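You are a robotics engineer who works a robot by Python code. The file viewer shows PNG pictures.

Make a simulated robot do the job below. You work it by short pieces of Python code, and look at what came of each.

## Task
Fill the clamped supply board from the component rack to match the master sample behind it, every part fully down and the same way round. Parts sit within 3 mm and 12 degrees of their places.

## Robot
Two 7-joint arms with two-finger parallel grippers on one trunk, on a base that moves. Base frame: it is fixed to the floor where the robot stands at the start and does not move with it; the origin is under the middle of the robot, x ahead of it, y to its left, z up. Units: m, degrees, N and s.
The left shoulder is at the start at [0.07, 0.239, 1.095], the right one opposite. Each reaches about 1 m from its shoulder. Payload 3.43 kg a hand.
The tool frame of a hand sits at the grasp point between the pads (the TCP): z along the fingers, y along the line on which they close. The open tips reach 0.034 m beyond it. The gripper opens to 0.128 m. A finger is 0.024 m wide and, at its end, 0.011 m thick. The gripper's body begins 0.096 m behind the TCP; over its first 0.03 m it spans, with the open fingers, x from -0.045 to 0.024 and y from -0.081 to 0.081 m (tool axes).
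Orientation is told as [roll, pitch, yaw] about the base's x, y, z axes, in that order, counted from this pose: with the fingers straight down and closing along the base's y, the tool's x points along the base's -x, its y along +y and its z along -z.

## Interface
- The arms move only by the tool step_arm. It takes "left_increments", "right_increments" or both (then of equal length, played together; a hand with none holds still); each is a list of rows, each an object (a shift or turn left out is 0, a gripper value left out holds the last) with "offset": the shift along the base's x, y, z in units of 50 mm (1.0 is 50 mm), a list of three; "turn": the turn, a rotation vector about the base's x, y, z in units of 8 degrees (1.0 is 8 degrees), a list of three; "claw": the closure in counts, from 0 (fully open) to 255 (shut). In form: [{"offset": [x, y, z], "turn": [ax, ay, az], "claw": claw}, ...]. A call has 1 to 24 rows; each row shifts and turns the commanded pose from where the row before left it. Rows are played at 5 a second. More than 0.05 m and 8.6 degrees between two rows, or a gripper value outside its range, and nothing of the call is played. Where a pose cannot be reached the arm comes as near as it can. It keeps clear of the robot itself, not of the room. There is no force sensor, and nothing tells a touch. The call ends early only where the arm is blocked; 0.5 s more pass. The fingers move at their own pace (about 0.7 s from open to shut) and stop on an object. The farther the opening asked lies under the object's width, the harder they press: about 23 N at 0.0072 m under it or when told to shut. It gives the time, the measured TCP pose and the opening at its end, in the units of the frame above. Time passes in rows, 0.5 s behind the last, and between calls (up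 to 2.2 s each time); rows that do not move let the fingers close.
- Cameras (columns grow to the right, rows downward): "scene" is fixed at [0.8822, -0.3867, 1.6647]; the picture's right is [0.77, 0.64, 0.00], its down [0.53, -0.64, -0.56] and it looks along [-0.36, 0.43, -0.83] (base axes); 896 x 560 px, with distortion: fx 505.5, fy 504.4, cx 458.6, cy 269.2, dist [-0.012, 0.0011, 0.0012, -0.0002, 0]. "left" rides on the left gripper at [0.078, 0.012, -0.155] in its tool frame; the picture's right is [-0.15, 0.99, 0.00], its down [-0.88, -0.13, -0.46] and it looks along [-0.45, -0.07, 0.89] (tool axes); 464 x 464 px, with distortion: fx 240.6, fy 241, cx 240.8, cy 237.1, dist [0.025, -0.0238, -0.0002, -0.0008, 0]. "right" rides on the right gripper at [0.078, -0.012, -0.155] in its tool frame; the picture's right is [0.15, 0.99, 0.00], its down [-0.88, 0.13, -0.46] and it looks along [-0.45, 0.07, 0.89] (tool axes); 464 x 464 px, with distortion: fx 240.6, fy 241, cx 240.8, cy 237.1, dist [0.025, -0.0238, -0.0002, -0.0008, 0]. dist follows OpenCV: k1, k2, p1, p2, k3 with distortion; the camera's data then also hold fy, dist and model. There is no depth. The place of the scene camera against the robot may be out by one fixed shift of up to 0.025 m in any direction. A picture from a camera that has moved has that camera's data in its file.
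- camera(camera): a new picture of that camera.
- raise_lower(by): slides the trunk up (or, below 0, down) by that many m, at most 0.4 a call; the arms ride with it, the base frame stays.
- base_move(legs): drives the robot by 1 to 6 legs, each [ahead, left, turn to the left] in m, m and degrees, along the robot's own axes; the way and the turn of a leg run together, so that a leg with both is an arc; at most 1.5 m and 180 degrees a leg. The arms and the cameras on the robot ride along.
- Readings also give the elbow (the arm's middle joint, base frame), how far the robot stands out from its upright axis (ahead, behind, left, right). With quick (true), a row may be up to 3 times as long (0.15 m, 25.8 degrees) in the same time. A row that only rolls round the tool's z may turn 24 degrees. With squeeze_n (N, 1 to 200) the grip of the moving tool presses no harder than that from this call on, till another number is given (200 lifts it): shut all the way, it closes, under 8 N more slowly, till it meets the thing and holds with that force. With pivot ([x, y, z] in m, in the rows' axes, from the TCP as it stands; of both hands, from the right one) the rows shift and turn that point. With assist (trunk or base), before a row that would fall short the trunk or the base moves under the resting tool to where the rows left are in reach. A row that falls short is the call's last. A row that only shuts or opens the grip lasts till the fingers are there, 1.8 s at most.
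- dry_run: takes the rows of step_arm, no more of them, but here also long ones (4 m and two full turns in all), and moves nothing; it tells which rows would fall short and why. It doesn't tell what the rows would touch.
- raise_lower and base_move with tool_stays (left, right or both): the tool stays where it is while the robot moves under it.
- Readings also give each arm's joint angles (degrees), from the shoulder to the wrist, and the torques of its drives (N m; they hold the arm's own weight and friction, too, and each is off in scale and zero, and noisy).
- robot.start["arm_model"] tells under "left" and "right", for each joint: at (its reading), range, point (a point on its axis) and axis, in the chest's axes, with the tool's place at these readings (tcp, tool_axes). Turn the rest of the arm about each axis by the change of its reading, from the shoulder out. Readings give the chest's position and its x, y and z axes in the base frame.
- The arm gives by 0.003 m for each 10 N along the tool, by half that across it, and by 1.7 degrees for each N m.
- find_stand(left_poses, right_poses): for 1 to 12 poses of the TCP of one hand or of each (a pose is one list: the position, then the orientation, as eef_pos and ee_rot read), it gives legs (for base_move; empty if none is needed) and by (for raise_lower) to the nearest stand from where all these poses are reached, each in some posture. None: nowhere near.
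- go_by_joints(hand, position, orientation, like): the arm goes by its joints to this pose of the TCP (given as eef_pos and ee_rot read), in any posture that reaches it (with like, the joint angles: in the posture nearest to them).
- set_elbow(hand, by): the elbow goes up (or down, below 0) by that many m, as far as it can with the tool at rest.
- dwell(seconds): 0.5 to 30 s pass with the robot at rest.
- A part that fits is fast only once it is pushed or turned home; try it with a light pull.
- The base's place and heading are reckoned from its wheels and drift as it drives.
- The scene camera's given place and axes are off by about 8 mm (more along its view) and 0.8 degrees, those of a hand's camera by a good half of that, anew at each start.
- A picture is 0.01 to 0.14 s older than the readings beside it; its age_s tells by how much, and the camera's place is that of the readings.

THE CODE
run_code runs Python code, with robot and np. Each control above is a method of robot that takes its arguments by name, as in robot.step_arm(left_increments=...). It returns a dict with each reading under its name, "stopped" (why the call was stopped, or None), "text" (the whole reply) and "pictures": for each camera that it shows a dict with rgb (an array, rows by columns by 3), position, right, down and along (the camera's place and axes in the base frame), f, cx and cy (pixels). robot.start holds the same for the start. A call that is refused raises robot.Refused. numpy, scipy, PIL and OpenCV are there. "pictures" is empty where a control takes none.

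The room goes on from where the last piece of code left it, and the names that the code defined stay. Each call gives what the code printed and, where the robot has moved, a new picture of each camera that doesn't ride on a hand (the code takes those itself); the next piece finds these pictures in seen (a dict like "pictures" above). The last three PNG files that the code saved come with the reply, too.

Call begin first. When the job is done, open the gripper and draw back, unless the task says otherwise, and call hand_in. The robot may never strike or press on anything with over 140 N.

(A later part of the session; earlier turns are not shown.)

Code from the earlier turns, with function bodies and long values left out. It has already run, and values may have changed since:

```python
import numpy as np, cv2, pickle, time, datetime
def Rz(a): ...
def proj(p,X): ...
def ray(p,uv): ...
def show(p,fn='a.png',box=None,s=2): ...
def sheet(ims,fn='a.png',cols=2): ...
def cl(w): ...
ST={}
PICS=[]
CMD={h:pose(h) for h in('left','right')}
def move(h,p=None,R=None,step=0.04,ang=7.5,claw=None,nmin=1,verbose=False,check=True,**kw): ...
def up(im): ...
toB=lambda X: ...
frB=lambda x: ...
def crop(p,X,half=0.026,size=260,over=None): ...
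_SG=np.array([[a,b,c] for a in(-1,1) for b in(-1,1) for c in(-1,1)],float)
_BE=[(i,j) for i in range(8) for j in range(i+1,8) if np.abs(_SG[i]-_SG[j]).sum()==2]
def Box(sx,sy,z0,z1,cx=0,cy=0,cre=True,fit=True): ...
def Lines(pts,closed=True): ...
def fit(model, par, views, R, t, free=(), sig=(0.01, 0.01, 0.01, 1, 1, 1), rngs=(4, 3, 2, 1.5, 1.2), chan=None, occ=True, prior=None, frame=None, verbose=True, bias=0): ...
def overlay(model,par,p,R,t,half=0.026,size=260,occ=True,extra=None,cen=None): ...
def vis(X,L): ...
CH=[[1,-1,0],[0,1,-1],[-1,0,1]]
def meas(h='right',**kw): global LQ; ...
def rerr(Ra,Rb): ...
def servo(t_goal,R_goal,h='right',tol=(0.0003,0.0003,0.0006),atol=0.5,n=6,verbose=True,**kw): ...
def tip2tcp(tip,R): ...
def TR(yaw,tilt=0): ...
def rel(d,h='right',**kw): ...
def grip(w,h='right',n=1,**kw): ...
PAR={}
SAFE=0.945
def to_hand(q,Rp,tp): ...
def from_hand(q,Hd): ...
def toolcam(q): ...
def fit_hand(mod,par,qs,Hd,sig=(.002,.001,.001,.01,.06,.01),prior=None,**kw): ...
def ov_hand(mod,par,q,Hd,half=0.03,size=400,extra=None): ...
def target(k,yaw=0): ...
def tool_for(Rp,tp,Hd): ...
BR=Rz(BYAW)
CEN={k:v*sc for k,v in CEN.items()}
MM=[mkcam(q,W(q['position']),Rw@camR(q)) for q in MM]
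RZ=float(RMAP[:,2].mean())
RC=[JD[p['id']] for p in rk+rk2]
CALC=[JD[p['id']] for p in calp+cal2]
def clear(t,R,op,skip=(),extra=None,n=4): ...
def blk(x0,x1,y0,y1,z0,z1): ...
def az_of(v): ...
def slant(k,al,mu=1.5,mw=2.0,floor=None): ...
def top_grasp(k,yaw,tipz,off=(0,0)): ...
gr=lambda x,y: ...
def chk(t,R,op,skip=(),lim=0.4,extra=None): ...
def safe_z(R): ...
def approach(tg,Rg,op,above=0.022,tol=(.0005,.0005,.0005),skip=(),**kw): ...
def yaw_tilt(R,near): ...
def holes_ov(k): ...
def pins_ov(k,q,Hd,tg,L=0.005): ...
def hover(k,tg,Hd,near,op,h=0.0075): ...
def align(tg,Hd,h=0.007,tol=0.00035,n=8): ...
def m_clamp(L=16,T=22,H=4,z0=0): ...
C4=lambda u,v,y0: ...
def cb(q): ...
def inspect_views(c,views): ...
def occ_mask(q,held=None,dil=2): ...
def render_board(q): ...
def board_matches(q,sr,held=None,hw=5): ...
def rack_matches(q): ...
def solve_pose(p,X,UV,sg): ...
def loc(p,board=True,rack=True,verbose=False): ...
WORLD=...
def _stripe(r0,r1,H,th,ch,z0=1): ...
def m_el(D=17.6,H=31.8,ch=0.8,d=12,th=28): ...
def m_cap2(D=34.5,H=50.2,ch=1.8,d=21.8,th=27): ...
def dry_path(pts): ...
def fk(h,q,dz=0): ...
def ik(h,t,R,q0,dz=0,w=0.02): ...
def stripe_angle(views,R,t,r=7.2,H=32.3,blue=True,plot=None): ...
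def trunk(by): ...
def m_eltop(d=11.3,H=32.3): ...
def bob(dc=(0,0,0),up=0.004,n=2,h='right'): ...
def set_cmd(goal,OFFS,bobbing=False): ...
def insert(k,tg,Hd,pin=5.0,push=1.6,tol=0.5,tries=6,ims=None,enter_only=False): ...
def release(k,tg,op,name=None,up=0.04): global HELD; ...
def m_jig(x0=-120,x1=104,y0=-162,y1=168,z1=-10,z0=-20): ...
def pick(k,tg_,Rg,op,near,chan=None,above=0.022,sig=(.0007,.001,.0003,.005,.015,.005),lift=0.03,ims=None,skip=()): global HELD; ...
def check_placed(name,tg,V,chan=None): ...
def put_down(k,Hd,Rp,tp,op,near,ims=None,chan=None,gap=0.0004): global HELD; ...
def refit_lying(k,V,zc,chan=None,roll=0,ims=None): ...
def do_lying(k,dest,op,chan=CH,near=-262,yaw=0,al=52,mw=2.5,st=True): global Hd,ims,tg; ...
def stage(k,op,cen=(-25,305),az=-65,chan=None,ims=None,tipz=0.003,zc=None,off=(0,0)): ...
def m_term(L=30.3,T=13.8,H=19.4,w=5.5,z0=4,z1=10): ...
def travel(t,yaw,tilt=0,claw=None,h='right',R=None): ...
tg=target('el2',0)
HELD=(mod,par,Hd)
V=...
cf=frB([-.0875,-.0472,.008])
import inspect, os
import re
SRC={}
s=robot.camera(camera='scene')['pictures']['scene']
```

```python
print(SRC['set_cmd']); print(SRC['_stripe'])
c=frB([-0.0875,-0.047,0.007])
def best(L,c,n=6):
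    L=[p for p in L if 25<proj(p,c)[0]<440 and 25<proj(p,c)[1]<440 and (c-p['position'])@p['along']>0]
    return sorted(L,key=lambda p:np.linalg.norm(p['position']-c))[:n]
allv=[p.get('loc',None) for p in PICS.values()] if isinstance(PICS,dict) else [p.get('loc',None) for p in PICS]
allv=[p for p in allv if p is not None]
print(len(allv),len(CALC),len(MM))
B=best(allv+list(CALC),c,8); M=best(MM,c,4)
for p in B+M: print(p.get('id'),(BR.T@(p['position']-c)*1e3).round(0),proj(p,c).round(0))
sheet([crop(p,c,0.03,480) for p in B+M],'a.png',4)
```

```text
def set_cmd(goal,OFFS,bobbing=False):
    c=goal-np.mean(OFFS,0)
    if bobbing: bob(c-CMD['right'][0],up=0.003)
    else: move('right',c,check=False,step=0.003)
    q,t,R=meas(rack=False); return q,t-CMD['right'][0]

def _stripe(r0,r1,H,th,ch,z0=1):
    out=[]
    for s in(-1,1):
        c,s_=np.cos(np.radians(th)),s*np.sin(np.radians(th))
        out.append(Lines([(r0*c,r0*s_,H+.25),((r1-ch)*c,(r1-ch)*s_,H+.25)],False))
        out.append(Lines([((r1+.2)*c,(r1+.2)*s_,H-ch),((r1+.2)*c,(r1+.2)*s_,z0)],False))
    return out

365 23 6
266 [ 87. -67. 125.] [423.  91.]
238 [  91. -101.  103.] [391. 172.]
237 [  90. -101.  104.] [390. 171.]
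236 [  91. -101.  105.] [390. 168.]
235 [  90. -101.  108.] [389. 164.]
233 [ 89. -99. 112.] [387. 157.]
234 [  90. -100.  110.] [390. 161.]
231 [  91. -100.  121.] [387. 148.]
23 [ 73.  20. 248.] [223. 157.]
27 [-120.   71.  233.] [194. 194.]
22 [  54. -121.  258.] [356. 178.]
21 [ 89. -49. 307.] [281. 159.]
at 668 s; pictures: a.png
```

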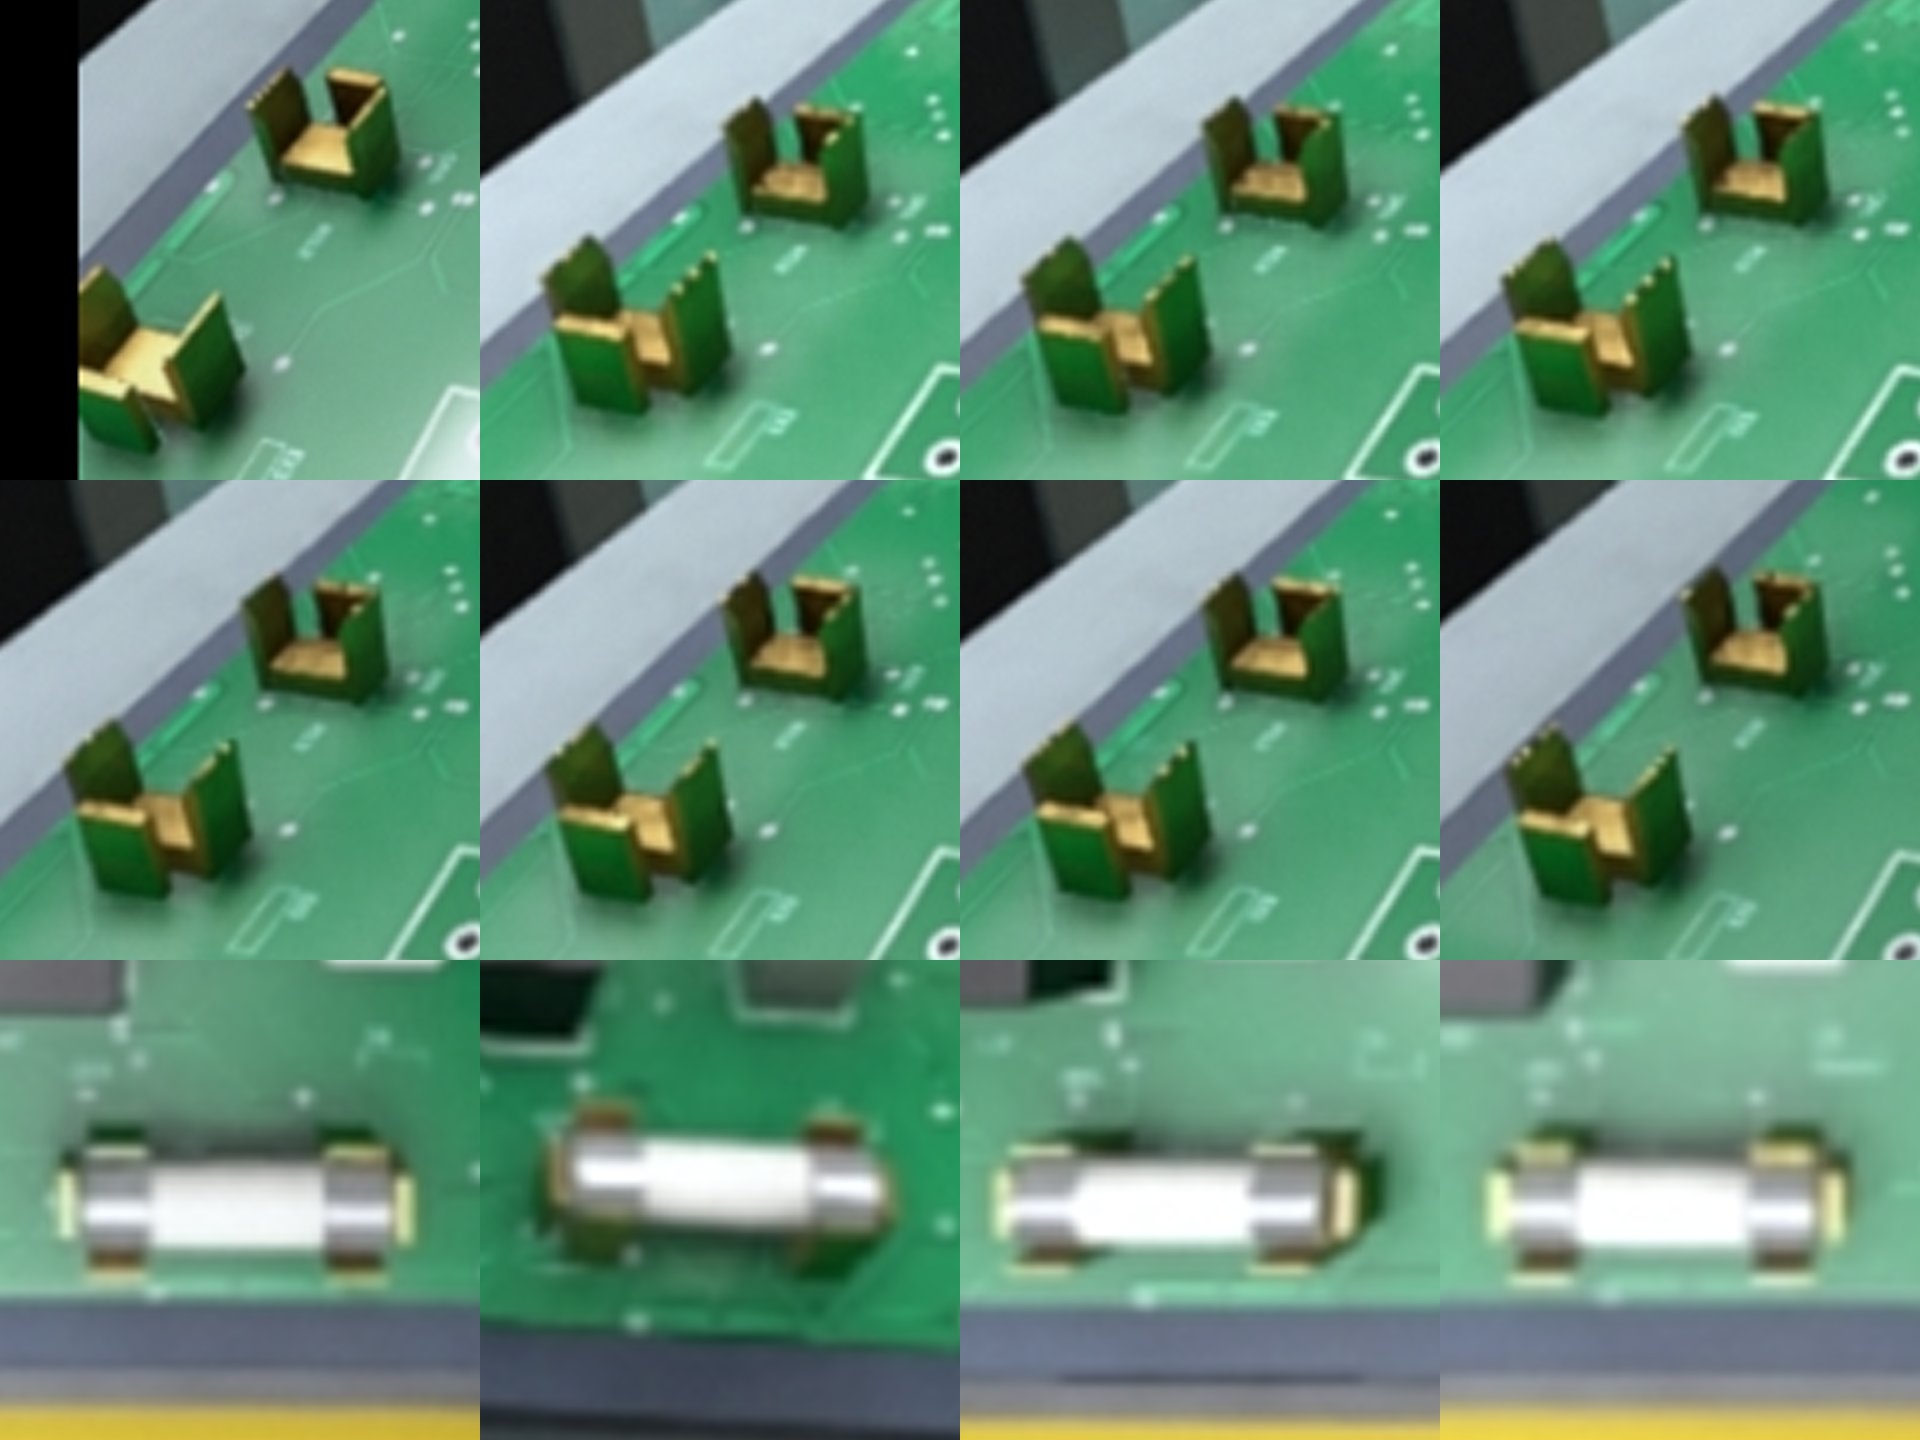

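```python
src='''
CAMT=np.array([0.078,-0.012,-0.155])
def view_pose(c,yaw,tilt,dist,px=(240,150),op=0.11,lim=9):
    R=TR(yaw,tilt); tc=toolcam(LQ); d=ray(tc,np.array(px,float)); d=np.asarray(d).reshape(-1)[-3:]; d=d/np.linalg.norm(d)
    for dd in np.arange(dist,0.4,0.005):
        t=c-R@(tc['position']+d*dd); cl_=clear(t,R,op)
        if not cl_ or cl_[0][0]>=lim: return t,R,dd
def views_of(c,L,op=0.11,**kw):
    out=[]
    for yaw,tilt,dist,px in L:
        t,R,dd=view_pose(c,yaw,tilt,dist,px,op)
        try:
            zt=max(SAFE,t[2])
            bad=[cc for cc in (clear(np.r_[t[:2],z],R,op) for z in np.linspace(t[2],zt,6)) if cc and cc[0][0]<5]
            if bad: print('skip',yaw,tilt,bad[0]); continue
            travel(t,yaw,tilt,claw=cl(op)); move('right',t,R)
        except RuntimeError as e:
            print('skip',yaw,tilt,str(e)[:200]); continue
        q=meas(**kw)[0]; out.append(q); print(yaw,tilt,'dist',round(dd,3),'cam',(BR.T@(q['position']-c)*1e3).round(0),q['nfeat'],round(q['rms'],2))
    return out
'''
open('lib21.py','w').write(src); exec(src)
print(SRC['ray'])
c=frB([-0.0875,-0.047,0.007])
for a in [(-262,-35,0.1,(240,130)),(-172,-35,0.1,(240,100)),(-82,-35,0.1,(240,130)),(8,-40,0.1,(240,130)),(8,0,0.1,(240,130)),(8,25,0.1,(240,200))]:
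    t,R,dd=view_pose(c,*a); cam=t+R@CAMT; print(a,t.round(3),dd.round(3),(BR.T@(cam-c)*1e3).round(0),clear(t,R,0.11))
```

```text
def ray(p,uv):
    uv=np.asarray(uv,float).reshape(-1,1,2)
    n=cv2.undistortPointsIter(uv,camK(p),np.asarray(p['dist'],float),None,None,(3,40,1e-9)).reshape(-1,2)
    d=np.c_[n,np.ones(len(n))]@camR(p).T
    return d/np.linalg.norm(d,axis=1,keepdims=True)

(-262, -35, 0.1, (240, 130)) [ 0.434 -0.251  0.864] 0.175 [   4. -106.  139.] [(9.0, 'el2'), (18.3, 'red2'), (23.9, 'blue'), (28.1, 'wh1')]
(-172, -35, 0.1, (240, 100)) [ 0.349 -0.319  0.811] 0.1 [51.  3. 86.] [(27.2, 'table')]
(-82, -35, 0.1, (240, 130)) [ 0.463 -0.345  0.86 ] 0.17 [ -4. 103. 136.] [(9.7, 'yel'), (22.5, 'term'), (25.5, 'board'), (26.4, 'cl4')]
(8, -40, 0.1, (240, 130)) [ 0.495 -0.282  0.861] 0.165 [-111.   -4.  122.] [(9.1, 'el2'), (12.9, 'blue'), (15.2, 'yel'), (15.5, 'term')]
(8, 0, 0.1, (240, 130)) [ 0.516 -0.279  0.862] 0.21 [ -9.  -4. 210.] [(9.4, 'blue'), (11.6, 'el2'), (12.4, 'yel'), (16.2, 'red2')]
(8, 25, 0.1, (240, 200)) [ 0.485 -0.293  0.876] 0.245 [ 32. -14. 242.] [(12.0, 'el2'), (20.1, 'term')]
at 668 s; pictures: none, as the robot has not moved
```

```python
c=frB([-0.0875,-0.047,0.007]); cs=frB([-0.0875,0.0555,0.005])
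VC=views_of(c,[(-262,-35,0.1,(240,130)),(-172,-35,0.13,(240,130))],rack=False)
VC+=views_of(cs,[(-172,-35,0.13,(240,130)),(-82,-35,0.1,(240,130))],rack=False)
VC+=views_of(c,[(-82,-35,0.1,(240,130)),(8,-40,0.1,(240,130))],rack=False)
sheet([show(q,None,s=1.4) for q in VC],'a.png',3)
```

```text
-262 -35 dist 0.175 cam [   2. -108.  140.] (127, 0) 0.11
-172 -35 dist 0.13 cam [ 80.  -1. 101.] (80, 0) 0.21
-172 -35 dist 0.13 cam [ 82.   1. 101.] (51, 0) 0.34
skip -82 -35 right hand would fall short: row 1, 2 (row 1: joint 4 at its end (1 is at the shoulder); short by 0.001 m and 3.0 degrees; another posture of the arm reaches the last pose; with assist the robot looks
skip -82 -35 right hand would fall short: row 1, 2 (row 1: joint 4 at its end (1 is at the shoulder); short by 0.001 m and 3.0 degrees; another posture of the arm reaches the last pose; with assist the robot looks
skip 8 -40 right hand would fall short: row 1, 2, 8 (row 1: joint 4 at its end (1 is at the shoulder); short by 0.001 m and 3.0 degrees; the last pose is in reach with the trunk moved by 0.05 m; with assist the
at 683 s; pictures: scene, a.png
```

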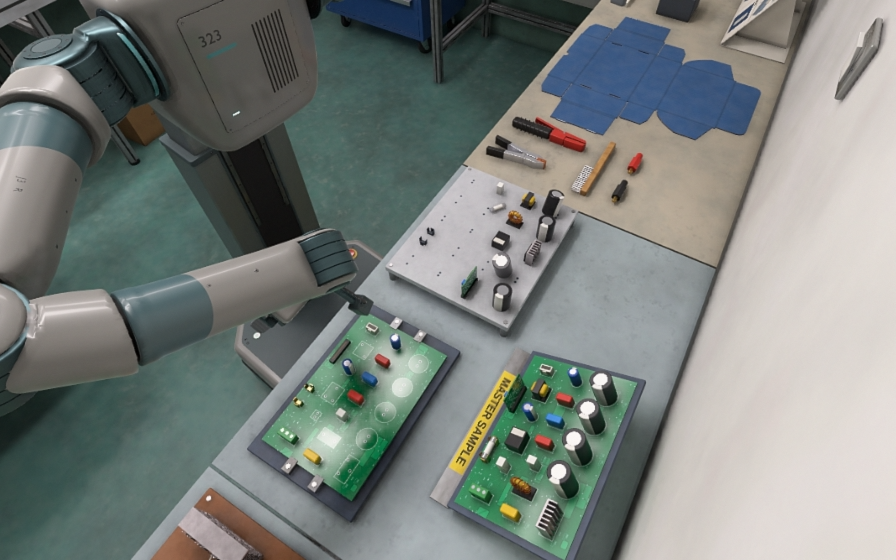

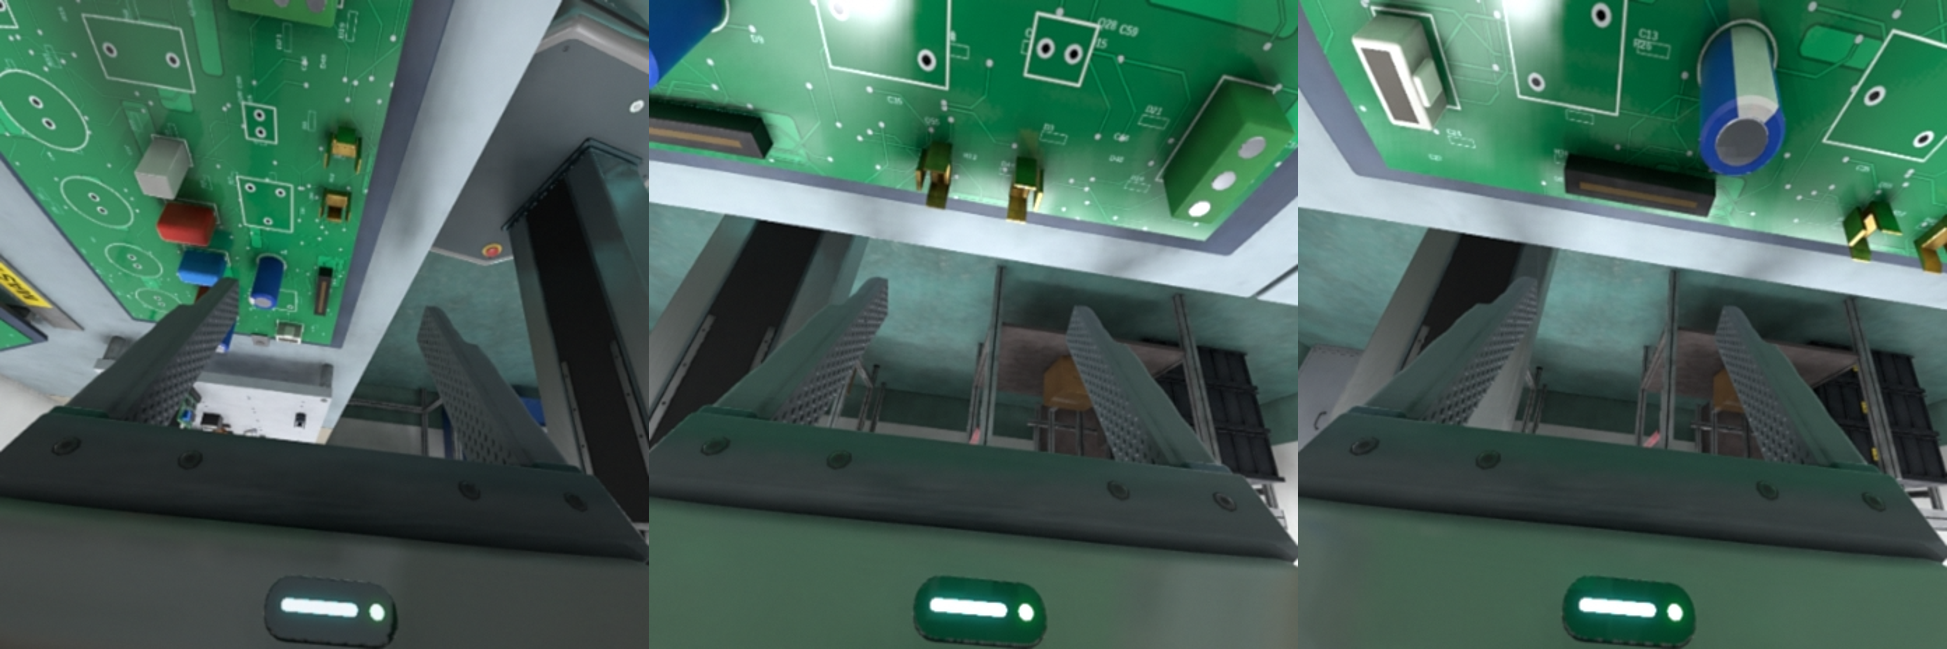

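```python
print(CMD['right'][0],ST['right_joint angles'])
move('right',[0.48,-0.21,0.945],TR(-172,-15))
VC+=views_of(cs,[(-82,-35,0.1,(240,130))],rack=False)
VC+=views_of(c,[(-82,-35,0.1,(240,130))],rack=False)
VC+=views_of(frB([-0.0875,0.0,0.007]),[(8,0,0.1,(240,130))],rack=False)
sheet([crop(q,c,0.028,480) for q in VC]+[crop(q,cs,0.034,480) for q in VC],'a.png',4)
```

```text
[ 0.3609 -0.2128  0.945 ] [96.4, 41.1, -116.2, 121.8, -64.2, 81.8, 63.7]
-82 -35 dist 0.18 cam [  3. 112. 142.] (87, 0) 0.13
-82 -35 dist 0.17 cam [ -1. 104. 135.] (107, 0) 0.13
8 0 dist 0.22 cam [-13.   0. 219.] (127, 0) 0.1
at 700 s; pictures: scene, a.png
```

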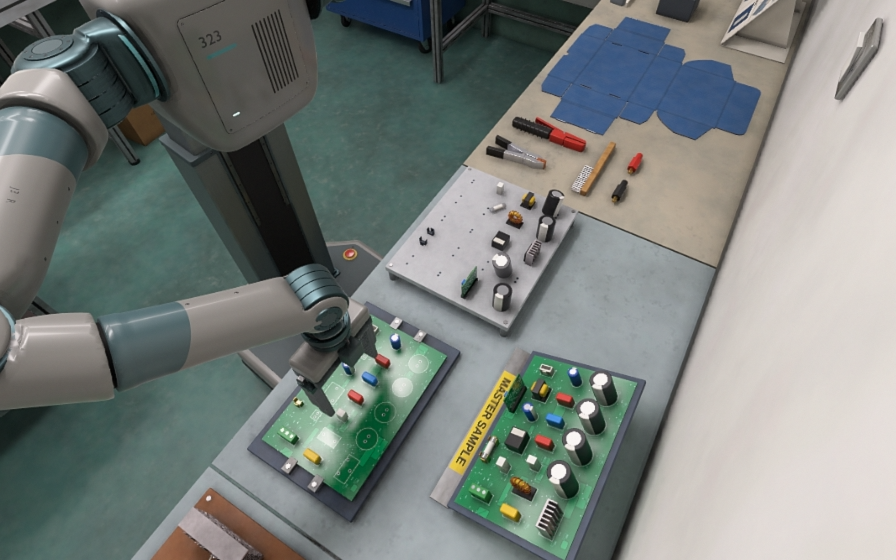

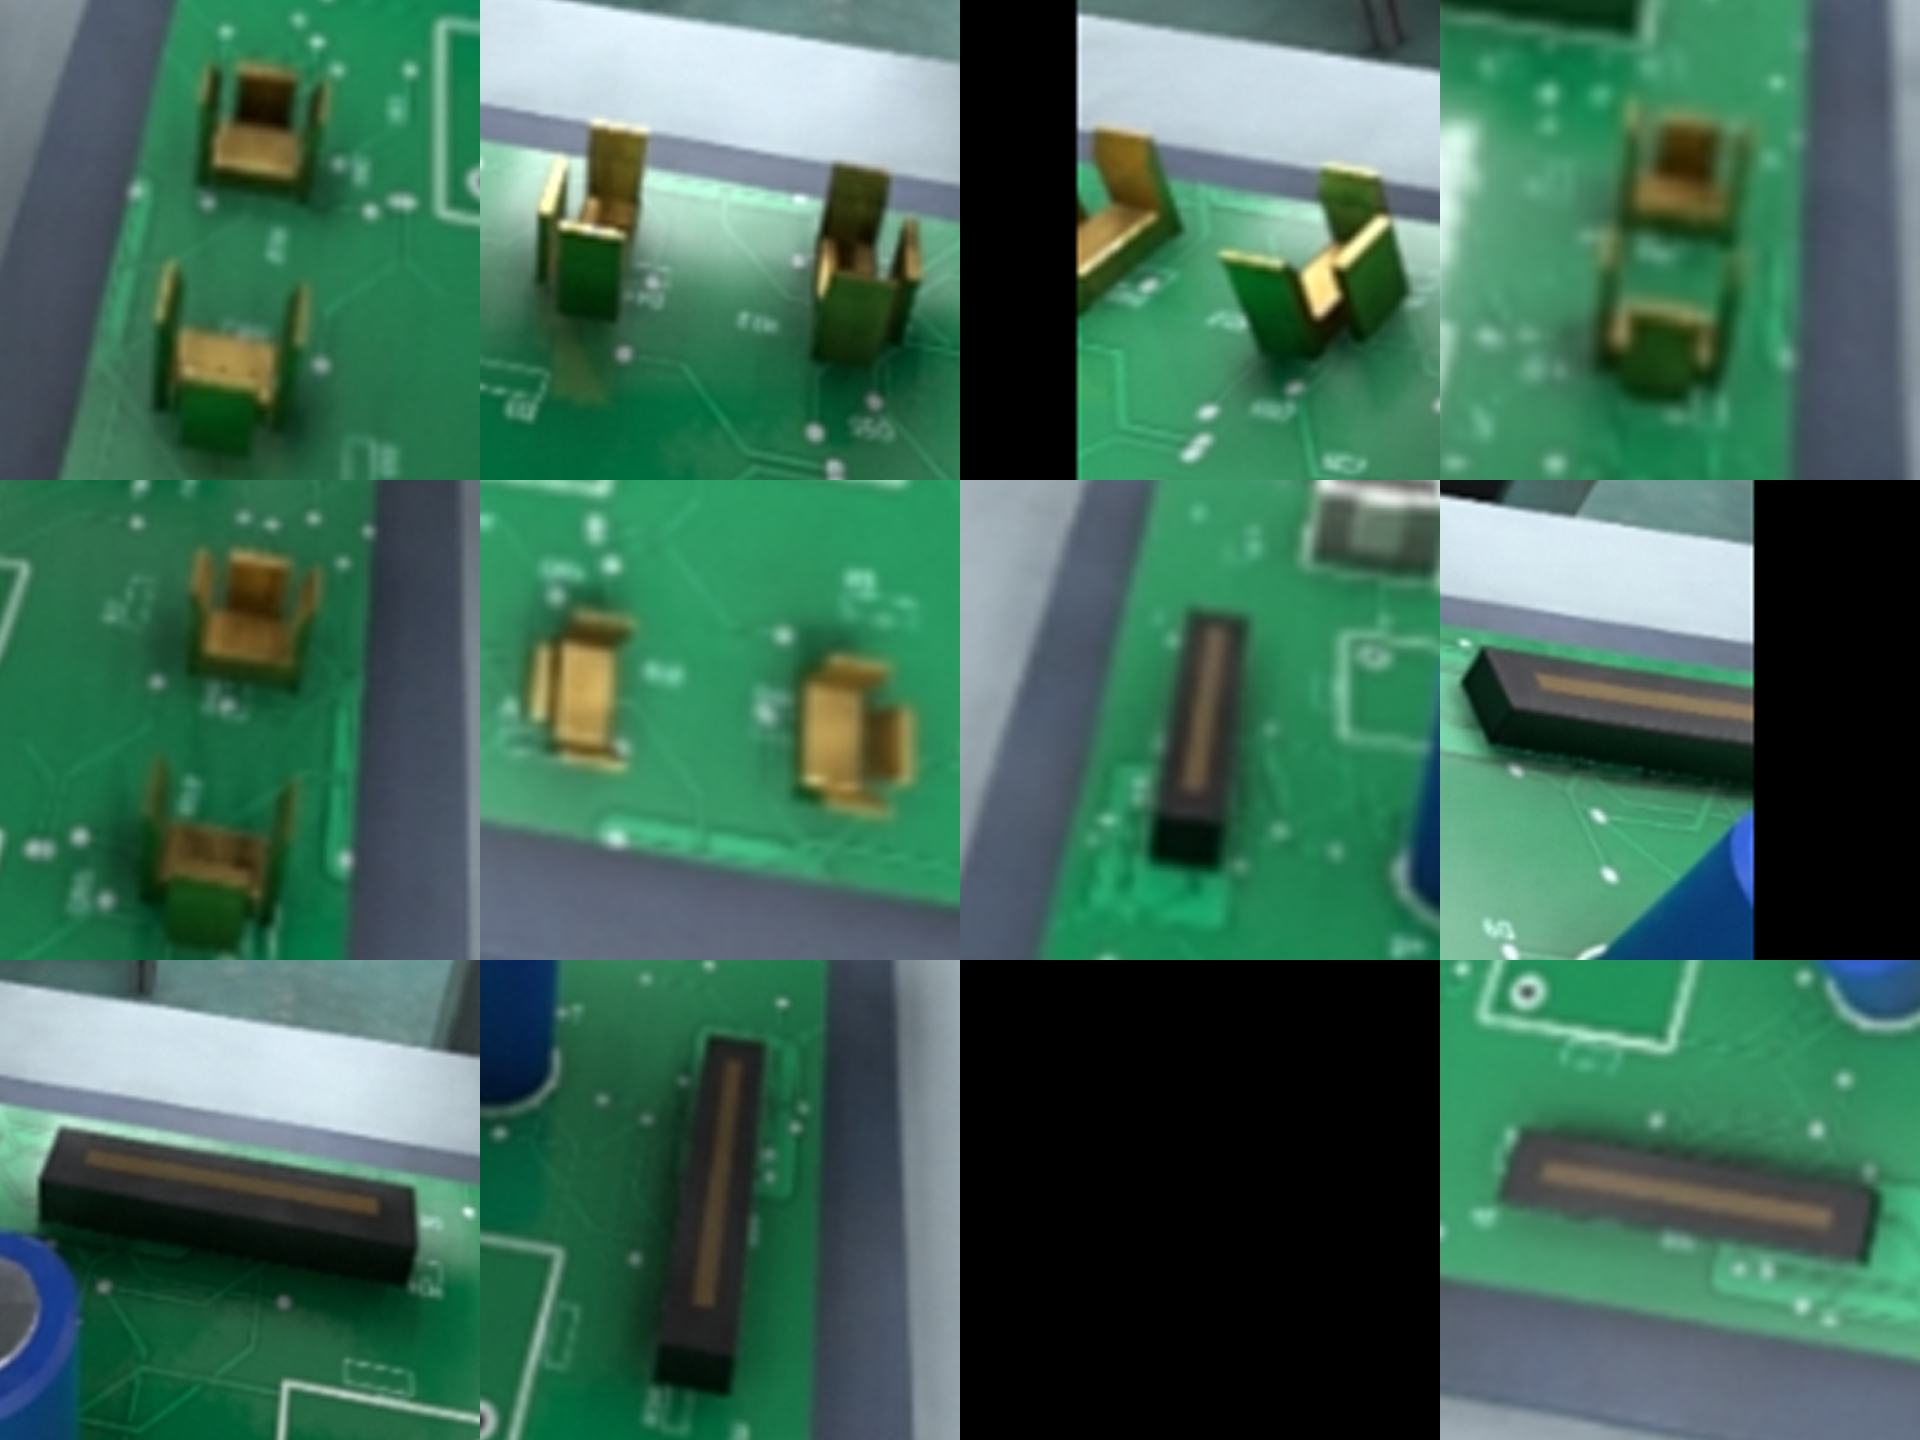

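```python
src='''
def Hull(pts,e=None,fit=True):
    v=np.array(pts,float)*1e-3
    return dict(v=v,e=_BE if e is None else e,fit=fit)
def m_clips(w0=5.3,th=1.5,y0=11.2,y1=18.2,hf=3,hw=10,ht=14.5,w1=6.8,tt=1.0,s=4,e0=19.6,e1=21.1,he=11):
    out=[]
    for sy in(-1,1):
        yc=sy*(y0+y1)/2
        out.append(Box(2*w0,y1-y0,0,hf,0,yc)); out.append(Box(2*s,e1-e0,0,he,0,sy*(e0+e1)/2))
        for sx in(-1,1):
            out.append(Box(th,y1-y0,0,hw,sx*(w0+th/2),yc))
            g=_SG; top=g[:,2]>0; outer=g[:,0]*sx>0
            x=sx*np.where(top,w1+outer*tt,w0+outer*th); out.append(Hull(np.c_[x,yc+g[:,1]*(y1-y0)/2,np.where(top,ht,hw)]))
    return out
def m_sock(L=9,T=52,H=8.5,a=1.2,b=20): return [Box(L,T,0,H),Lines([(a,b,H+.1),(a,-b,H+.1),(-a,-b,H+.1),(-a,b,H+.1)])]
'''
open('lib21.py','a').write(src); exec(src)
import inspect as _i
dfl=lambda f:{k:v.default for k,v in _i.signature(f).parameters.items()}
c=frB([-0.0875,-0.047,0.007])
Vc=[VC[i] for i in(0,1,2,4,5)]+[PICS[266]['loc'],PICS[238]['loc']]
pc=dfl(m_clips); Rc_,tc_=BR.copy(),frB([-0.0875,-0.0472,0])
Rc_,tc_,pc=fit(m_clips,pc,Vc,Rc_,tc_,sig=(.002,.002,1e-5,1e-4,1e-4,1e-4),rngs=(2.5,2),frame=BR,occ=False)
Rc_,tc_,pc=fit(m_clips,pc,Vc,Rc_,tc_,free=tuple(pc),sig=(.002,.002,1e-5,1e-4,1e-4,1e-4),rngs=(2.5,2,1.5,1.2),frame=BR,occ=False)
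print(toB(tc_)*1e3)
Vs=[VC[i] for i in(0,1,2,3,5)]
ps=dfl(m_sock); Rs_,ts_=BR.copy(),frB([-0.0875,0.0555,0])
Rs_,ts_,ps=fit(m_sock,ps,Vs,Rs_,ts_,free=tuple(ps),sig=(.002,.002,1e-5,1e-4,1e-4,1e-2),rngs=(3,2.5,2,1.5,1.2),frame=BR,occ=False)
print(toB(ts_)*1e3,rerr(Rs_,BR))
sheet([overlay(m_clips,pc,q,Rc_,tc_,0.026,480,occ=False) for q in Vc]+[overlay(m_sock,ps,q,Rs_,ts_,0.032,480,occ=False) for q in Vs],'a.png',4)
```

```text
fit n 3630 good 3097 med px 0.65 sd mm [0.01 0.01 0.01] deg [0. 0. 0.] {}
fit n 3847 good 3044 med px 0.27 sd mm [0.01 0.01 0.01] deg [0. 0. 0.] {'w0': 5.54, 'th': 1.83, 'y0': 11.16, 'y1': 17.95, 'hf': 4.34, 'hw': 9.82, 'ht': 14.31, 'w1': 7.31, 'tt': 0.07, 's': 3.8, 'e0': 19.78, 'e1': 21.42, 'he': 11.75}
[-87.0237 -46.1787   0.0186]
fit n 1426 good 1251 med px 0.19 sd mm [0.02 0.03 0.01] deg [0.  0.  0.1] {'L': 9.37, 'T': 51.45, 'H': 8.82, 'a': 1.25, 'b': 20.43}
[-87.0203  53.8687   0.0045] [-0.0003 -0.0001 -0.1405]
at 700 s; pictures: a.png
```

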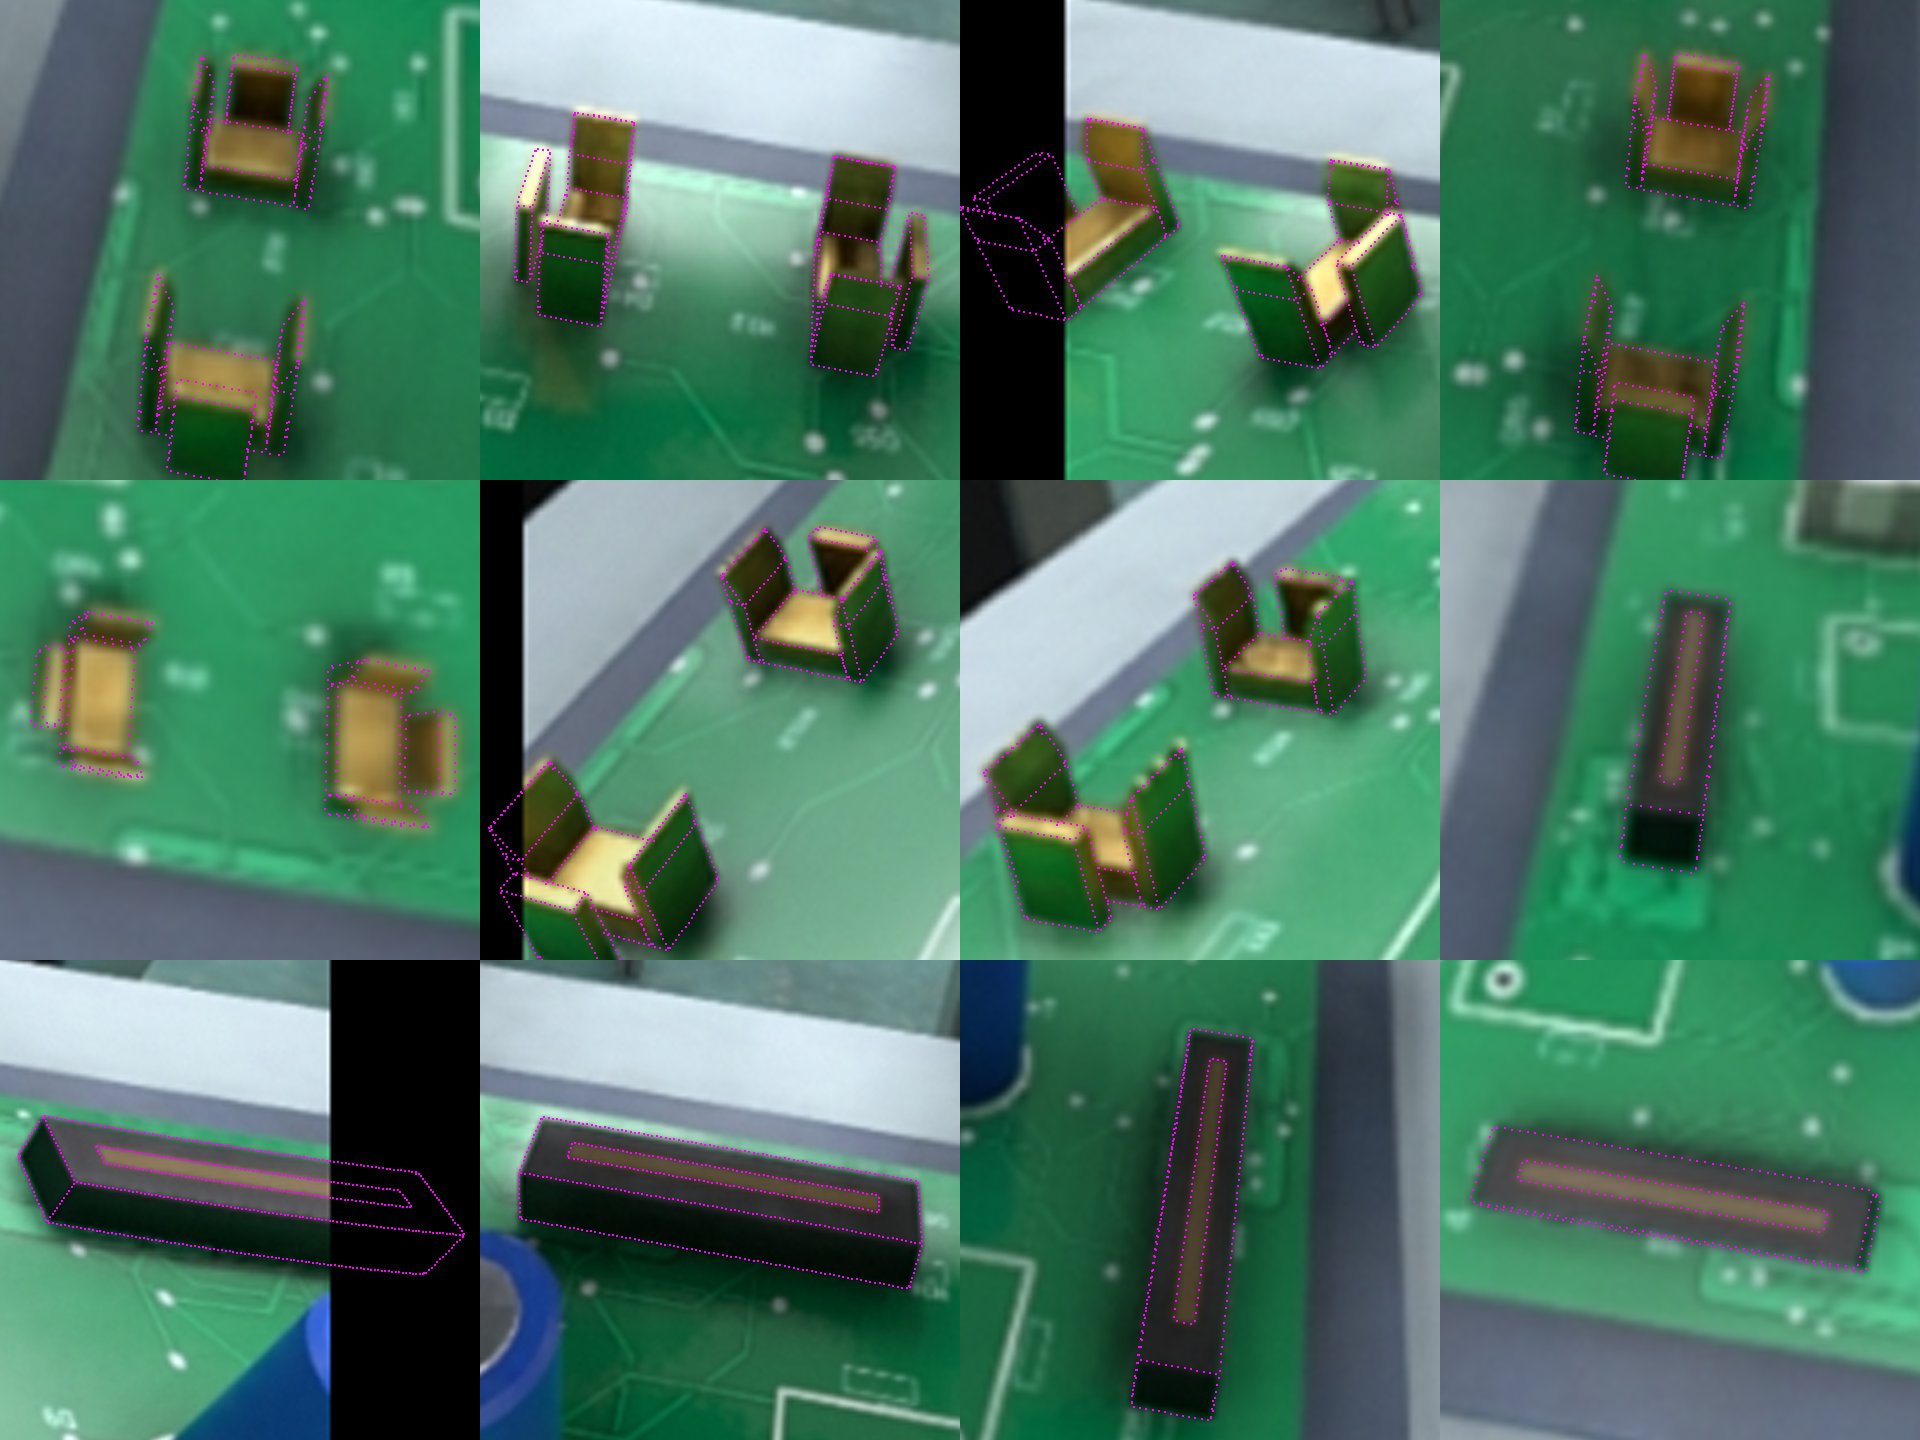

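```python
PAR['clips']=(m_clips,{**pc,'tt':1.0,'ht':14.8}); PAR['sock']=(m_sock,ps)
for k in('clip1','clip2','socket'): WORLD.pop(k,None)
WORLD['clips']=(*PAR['clips'],BR.copy(),frB([-0.08702,-0.04618,0])); WORLD['socket']=(m_sock,ps,BR.copy(),frB([-0.08702,0.05387,0]))
print(CEN['fuse'],CEN['card'],CEN['wh2'])
CEN['fuse']=np.array([-0.08702,-0.04618,0.0095]); CEN['card']=np.array([-0.08702,0.05387,0.0088])
mf,pf=PAR['fuse']; tg=target('fuse',0); print(toB(tg[1]))
Mv=best(MM,tg[1],6)
R_,t_,p_=fit(mf,pf,Mv,*tg,sig=(.002,.002,.003,1e-3,1e-3,1e-3),rngs=(2,1.5,1.2),frame=BR,occ=False); print('master fuse',toB(t_)*1e3)
ims=[overlay(mf,pf,q,*tg,0.028,380,occ=False) for q in Mv[:4]]
def corner_grasp(Rp,tp,yaw,a=40,d=3.6,off=0):
    # finger corner d mm under the axis of a lying cylinder
    Rg=TR(yaw,a); u=np.array([np.cos(np.radians(yaw)),np.sin(np.radians(yaw)),0]); ar=np.radians(a); h=5.5+d
    cy=-(h/np.tan(ar)-h*np.tan(ar))/2
    cs=[Rg@np.array([s*0.012,0,0]) for s in(-1,1)]; low=min(cs,key=lambda v:v[2]); sgn=np.sign((-low)@u)
    corner=tp+u*sgn*(cy+off)*1e-3-np.array([0,0,d*1e-3])
    return tip2tcp(corner-low,Rg),Rg
_,_,Rp,tp=WORLD['fuse']; az=np.degrees(np.arctan2(Rp[1,1],Rp[0,1])); print(az,tp,tp[2]-RZ)
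yf=az-180 if az>0 else az
tg_,Rg=corner_grasp(Rp,tp,yf); print(yf,tg_,clear(tg_,Rg,0.019,n=6))
Hd=(Rg.T@Rp,Rg.T@(tp-tg_))
for yw in(0,180):
    tt,Rt=tool_for(*target('fuse',yw),Hd); print(yw,yaw_tilt(Rt,-82),tt,clear(tt,Rt,0.0103,n=6),clear(tt,Rt,0.019,n=6))
sheet(ims,'a.png',4)
```

```text
[-0.0877 -0.0474  0.    ] [-0.0877  0.0554  0.    ] [-0.049  -0.0622 -0.    ]
[-0.087  -0.0462  0.0095]
fit n 778 good 708 med px 0.28 sd mm [0.05 0.07 0.13] deg [0.1 0.1 0.1] {}
master fuse [-87.0339 -46.087   10.1661]
66.46523598258464 [0.4659 0.2557 0.8317] 0.005511361765400458
-113.53476401741536 [0.4605 0.2425 0.8619] [(1.9, 'rack'), (4.4, 'fuse'), (10.2, 'tor'), (15.0, 'whS'), (24.2, 'trafo')]
0 (np.float64(-81.97294467370133), np.float64(40.01024096650643)) [ 0.4509 -0.3096  0.8398] [(1.3, 'clips'), (5.9, 'board'), (15.0, 'jig'), (26.0, 'table'), (26.5, 'term')] [(1.3, 'clips'), (5.9, 'board'), (15.0, 'jig'), (26.0, 'table'), (26.5, 'term')]
180 (np.float64(-261.97294467370136), np.float64(40.01024096650643)) [ 0.4464 -0.2814  0.8398] [(1.3, 'clips'), (5.9, 'board'), (15.0, 'jig'), (26.0, 'table')] [(1.3, 'clips'), (5.9, 'board'), (15.0, 'jig'), (26.0, 'table')]
at 700 s; pictures: a.png
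```

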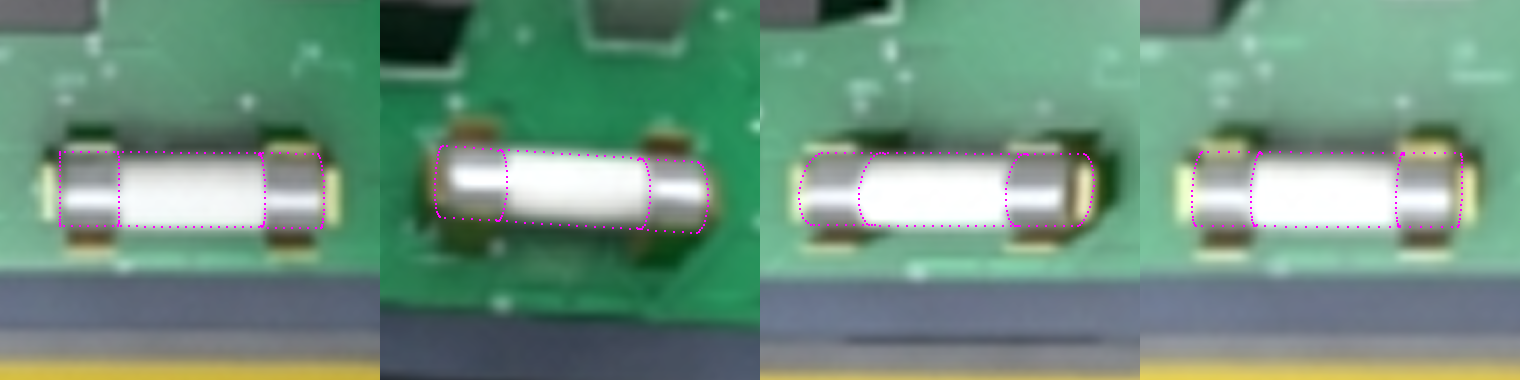

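```python
travel(tg_,yf,40,claw=cl(0.019),R=Rg); print(ST['right_joint angles'])
q0=meas()[0]
move('right',tg_+[0,0,0.03],Rg); q1,t,R=servo(tg_+[0,0,0.025],Rg,tol=(.001,.001,.001),n=2)
R_,t_,p_=fit(mf,pf,[q0,q1]+vis(tp,RC),Rp,tp,sig=(.002,.002,.0005,.01,.01,.05),rngs=(2,1.5,1.2)); print((t_-tp)*1e3,rerr(R_,Rp))
sheet([show(q1,None,s=1.3),overlay(mf,pf,q0,R_,t_,0.03,600),overlay(mf,pf,q1,R_,t_,0.03,600)],'a.png',3)
```

```text
[87.5, 0.0, -106.6, 112.4, -135.5, 52.5, 63.8]
servo 1 err mm [ 0.92 -0.13  0.79] deg [ 0.26  0.12 -0.27] (0, 3) 0.04
fit n 1747 good 1497 med px 0.34 sd mm [0.03 0.06 0.12] deg [0.4 0.5 0.2] {}
[ 0.1664 -0.007  -0.7703] [-0.4381  0.1507  0.0775]
at 709 s; pictures: scene, a.png
```

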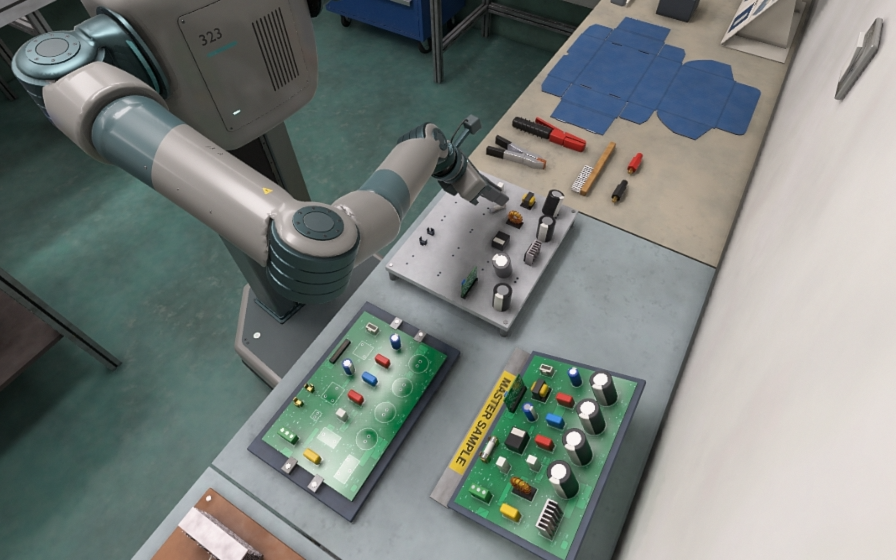

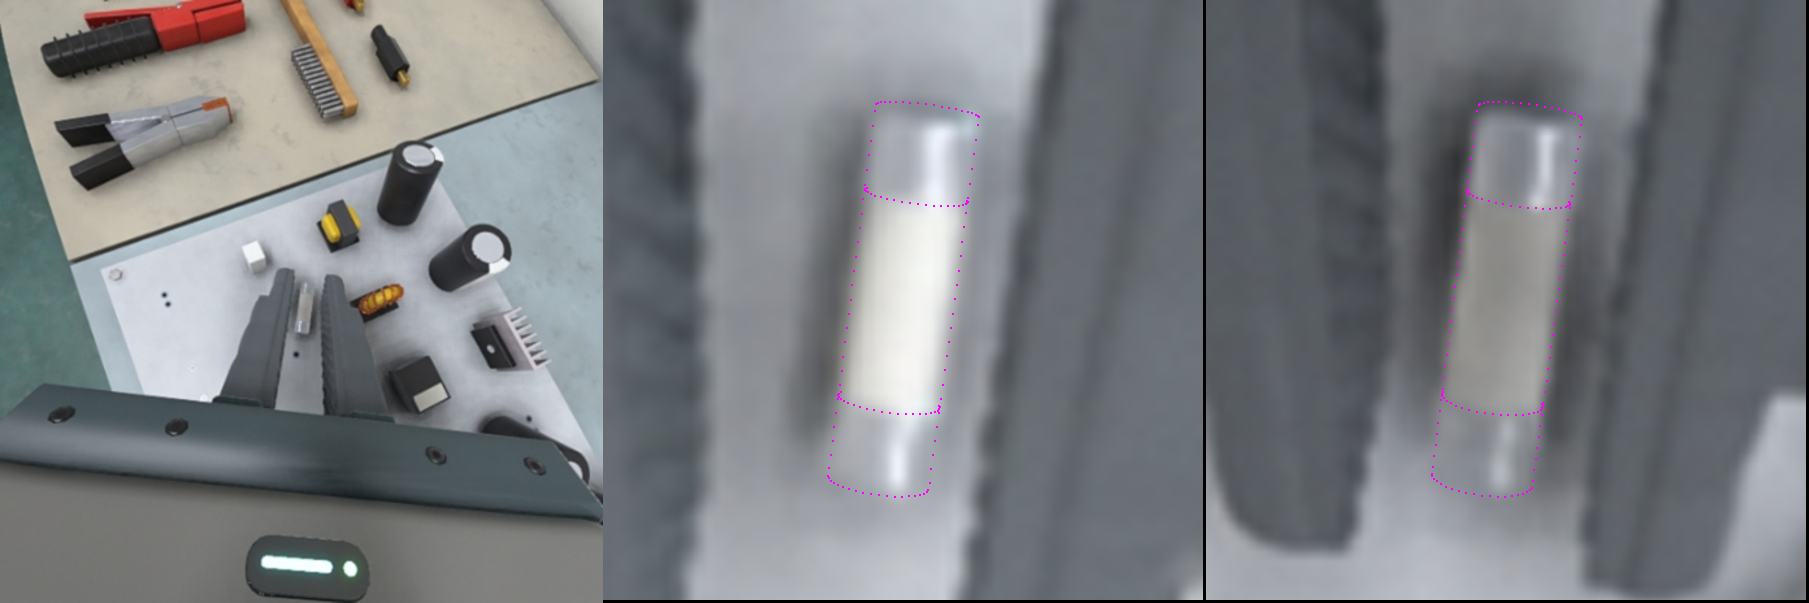

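```python
tp=np.r_[t_[:2],RZ+0.00515]; Rp=Rz(az-90); WORLD['fuse']=(mf,pf,Rp,tp)
tg_,Rg=corner_grasp(Rp,tp,yf,d=3.5)
src='''
def pick_here(k,tg_,Rg,op,chan=None,above=0.022,sig=(.0007,.001,.0003,.005,.015,.005),lift=0.03,ims=None,skip=(),hw=None):
    global HELD
    mod,par,Rp,tp=WORLD[k]; chk(tg_,Rg,op,skip)
    q,t,R=approach(tg_,Rg,op,above=above,skip=skip); hw=hw or max(0.03,par.get('H',20)*0.0008)
    if ims is not None: ims.append(overlay(mod,par,q,Rp,tp,hw,380))
    print('closed on',grip(0)); q1,t,R=meas(); Hd0=to_hand(q1,Rp,tp); del WORLD[k]; HELD=(mod,par,Hd0)
    rel([0,0,0.008],step=0.003,check=False); rel([0,0,lift-0.008],step=0.008); q2,t,R=meas(); print('holding',ST['right_opening'])
    global QH; QH=[q1,q2]
    Hd=fit_hand(mod,par,[q1,q2],Hd0,sig=sig,chan=chan); HELD=(mod,par,Hd)
    if ims is not None: ims+=[ov_hand(mod,par,q1,Hd0,hw,380),ov_hand(mod,par,q2,Hd,hw,380)]
    return Hd
'''
open('lib21.py','a').write(src); exec(src)
ims=[]; Hd=pick_here('fuse',tg_,Rg,0.019,ims=ims)
sheet(ims+[crop(QH[1],from_hand(QH[1],Hd)[1],0.03,380)],'a.png',4)
```

```text
clear [(1.7, 'rack'), (4.3, 'fuse'), (10.0, 'tor'), (15.0, 'whS')]
servo 1 err mm [-0.37 -0.22 -0.12] deg [ 0.01 -0.25 -0.25] (0, 3) 0.01
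servo 1 err mm [-0.63  0.12 -0.24] deg [-0.22  0.01 -0.25] (0, 3) 0.03
servo 4 err mm [ 0.69 -0.03  0.04] deg [-0.2   0.03 -0.26] (0, 4) 0.02
closed on 0.009
holding 0.009
fit n 74 good 63 med px 0.24 sd mm [0.17 0.44 0.29] deg [0.3 0.8 0.3] {}
  in hand: moved mm [ 0.41 -0.56  0.1 ] deg [ 0.  -0.2 -0. ]  t [-8.12 -0.99 32.47]
at 716 s; pictures: scene, a.png
```

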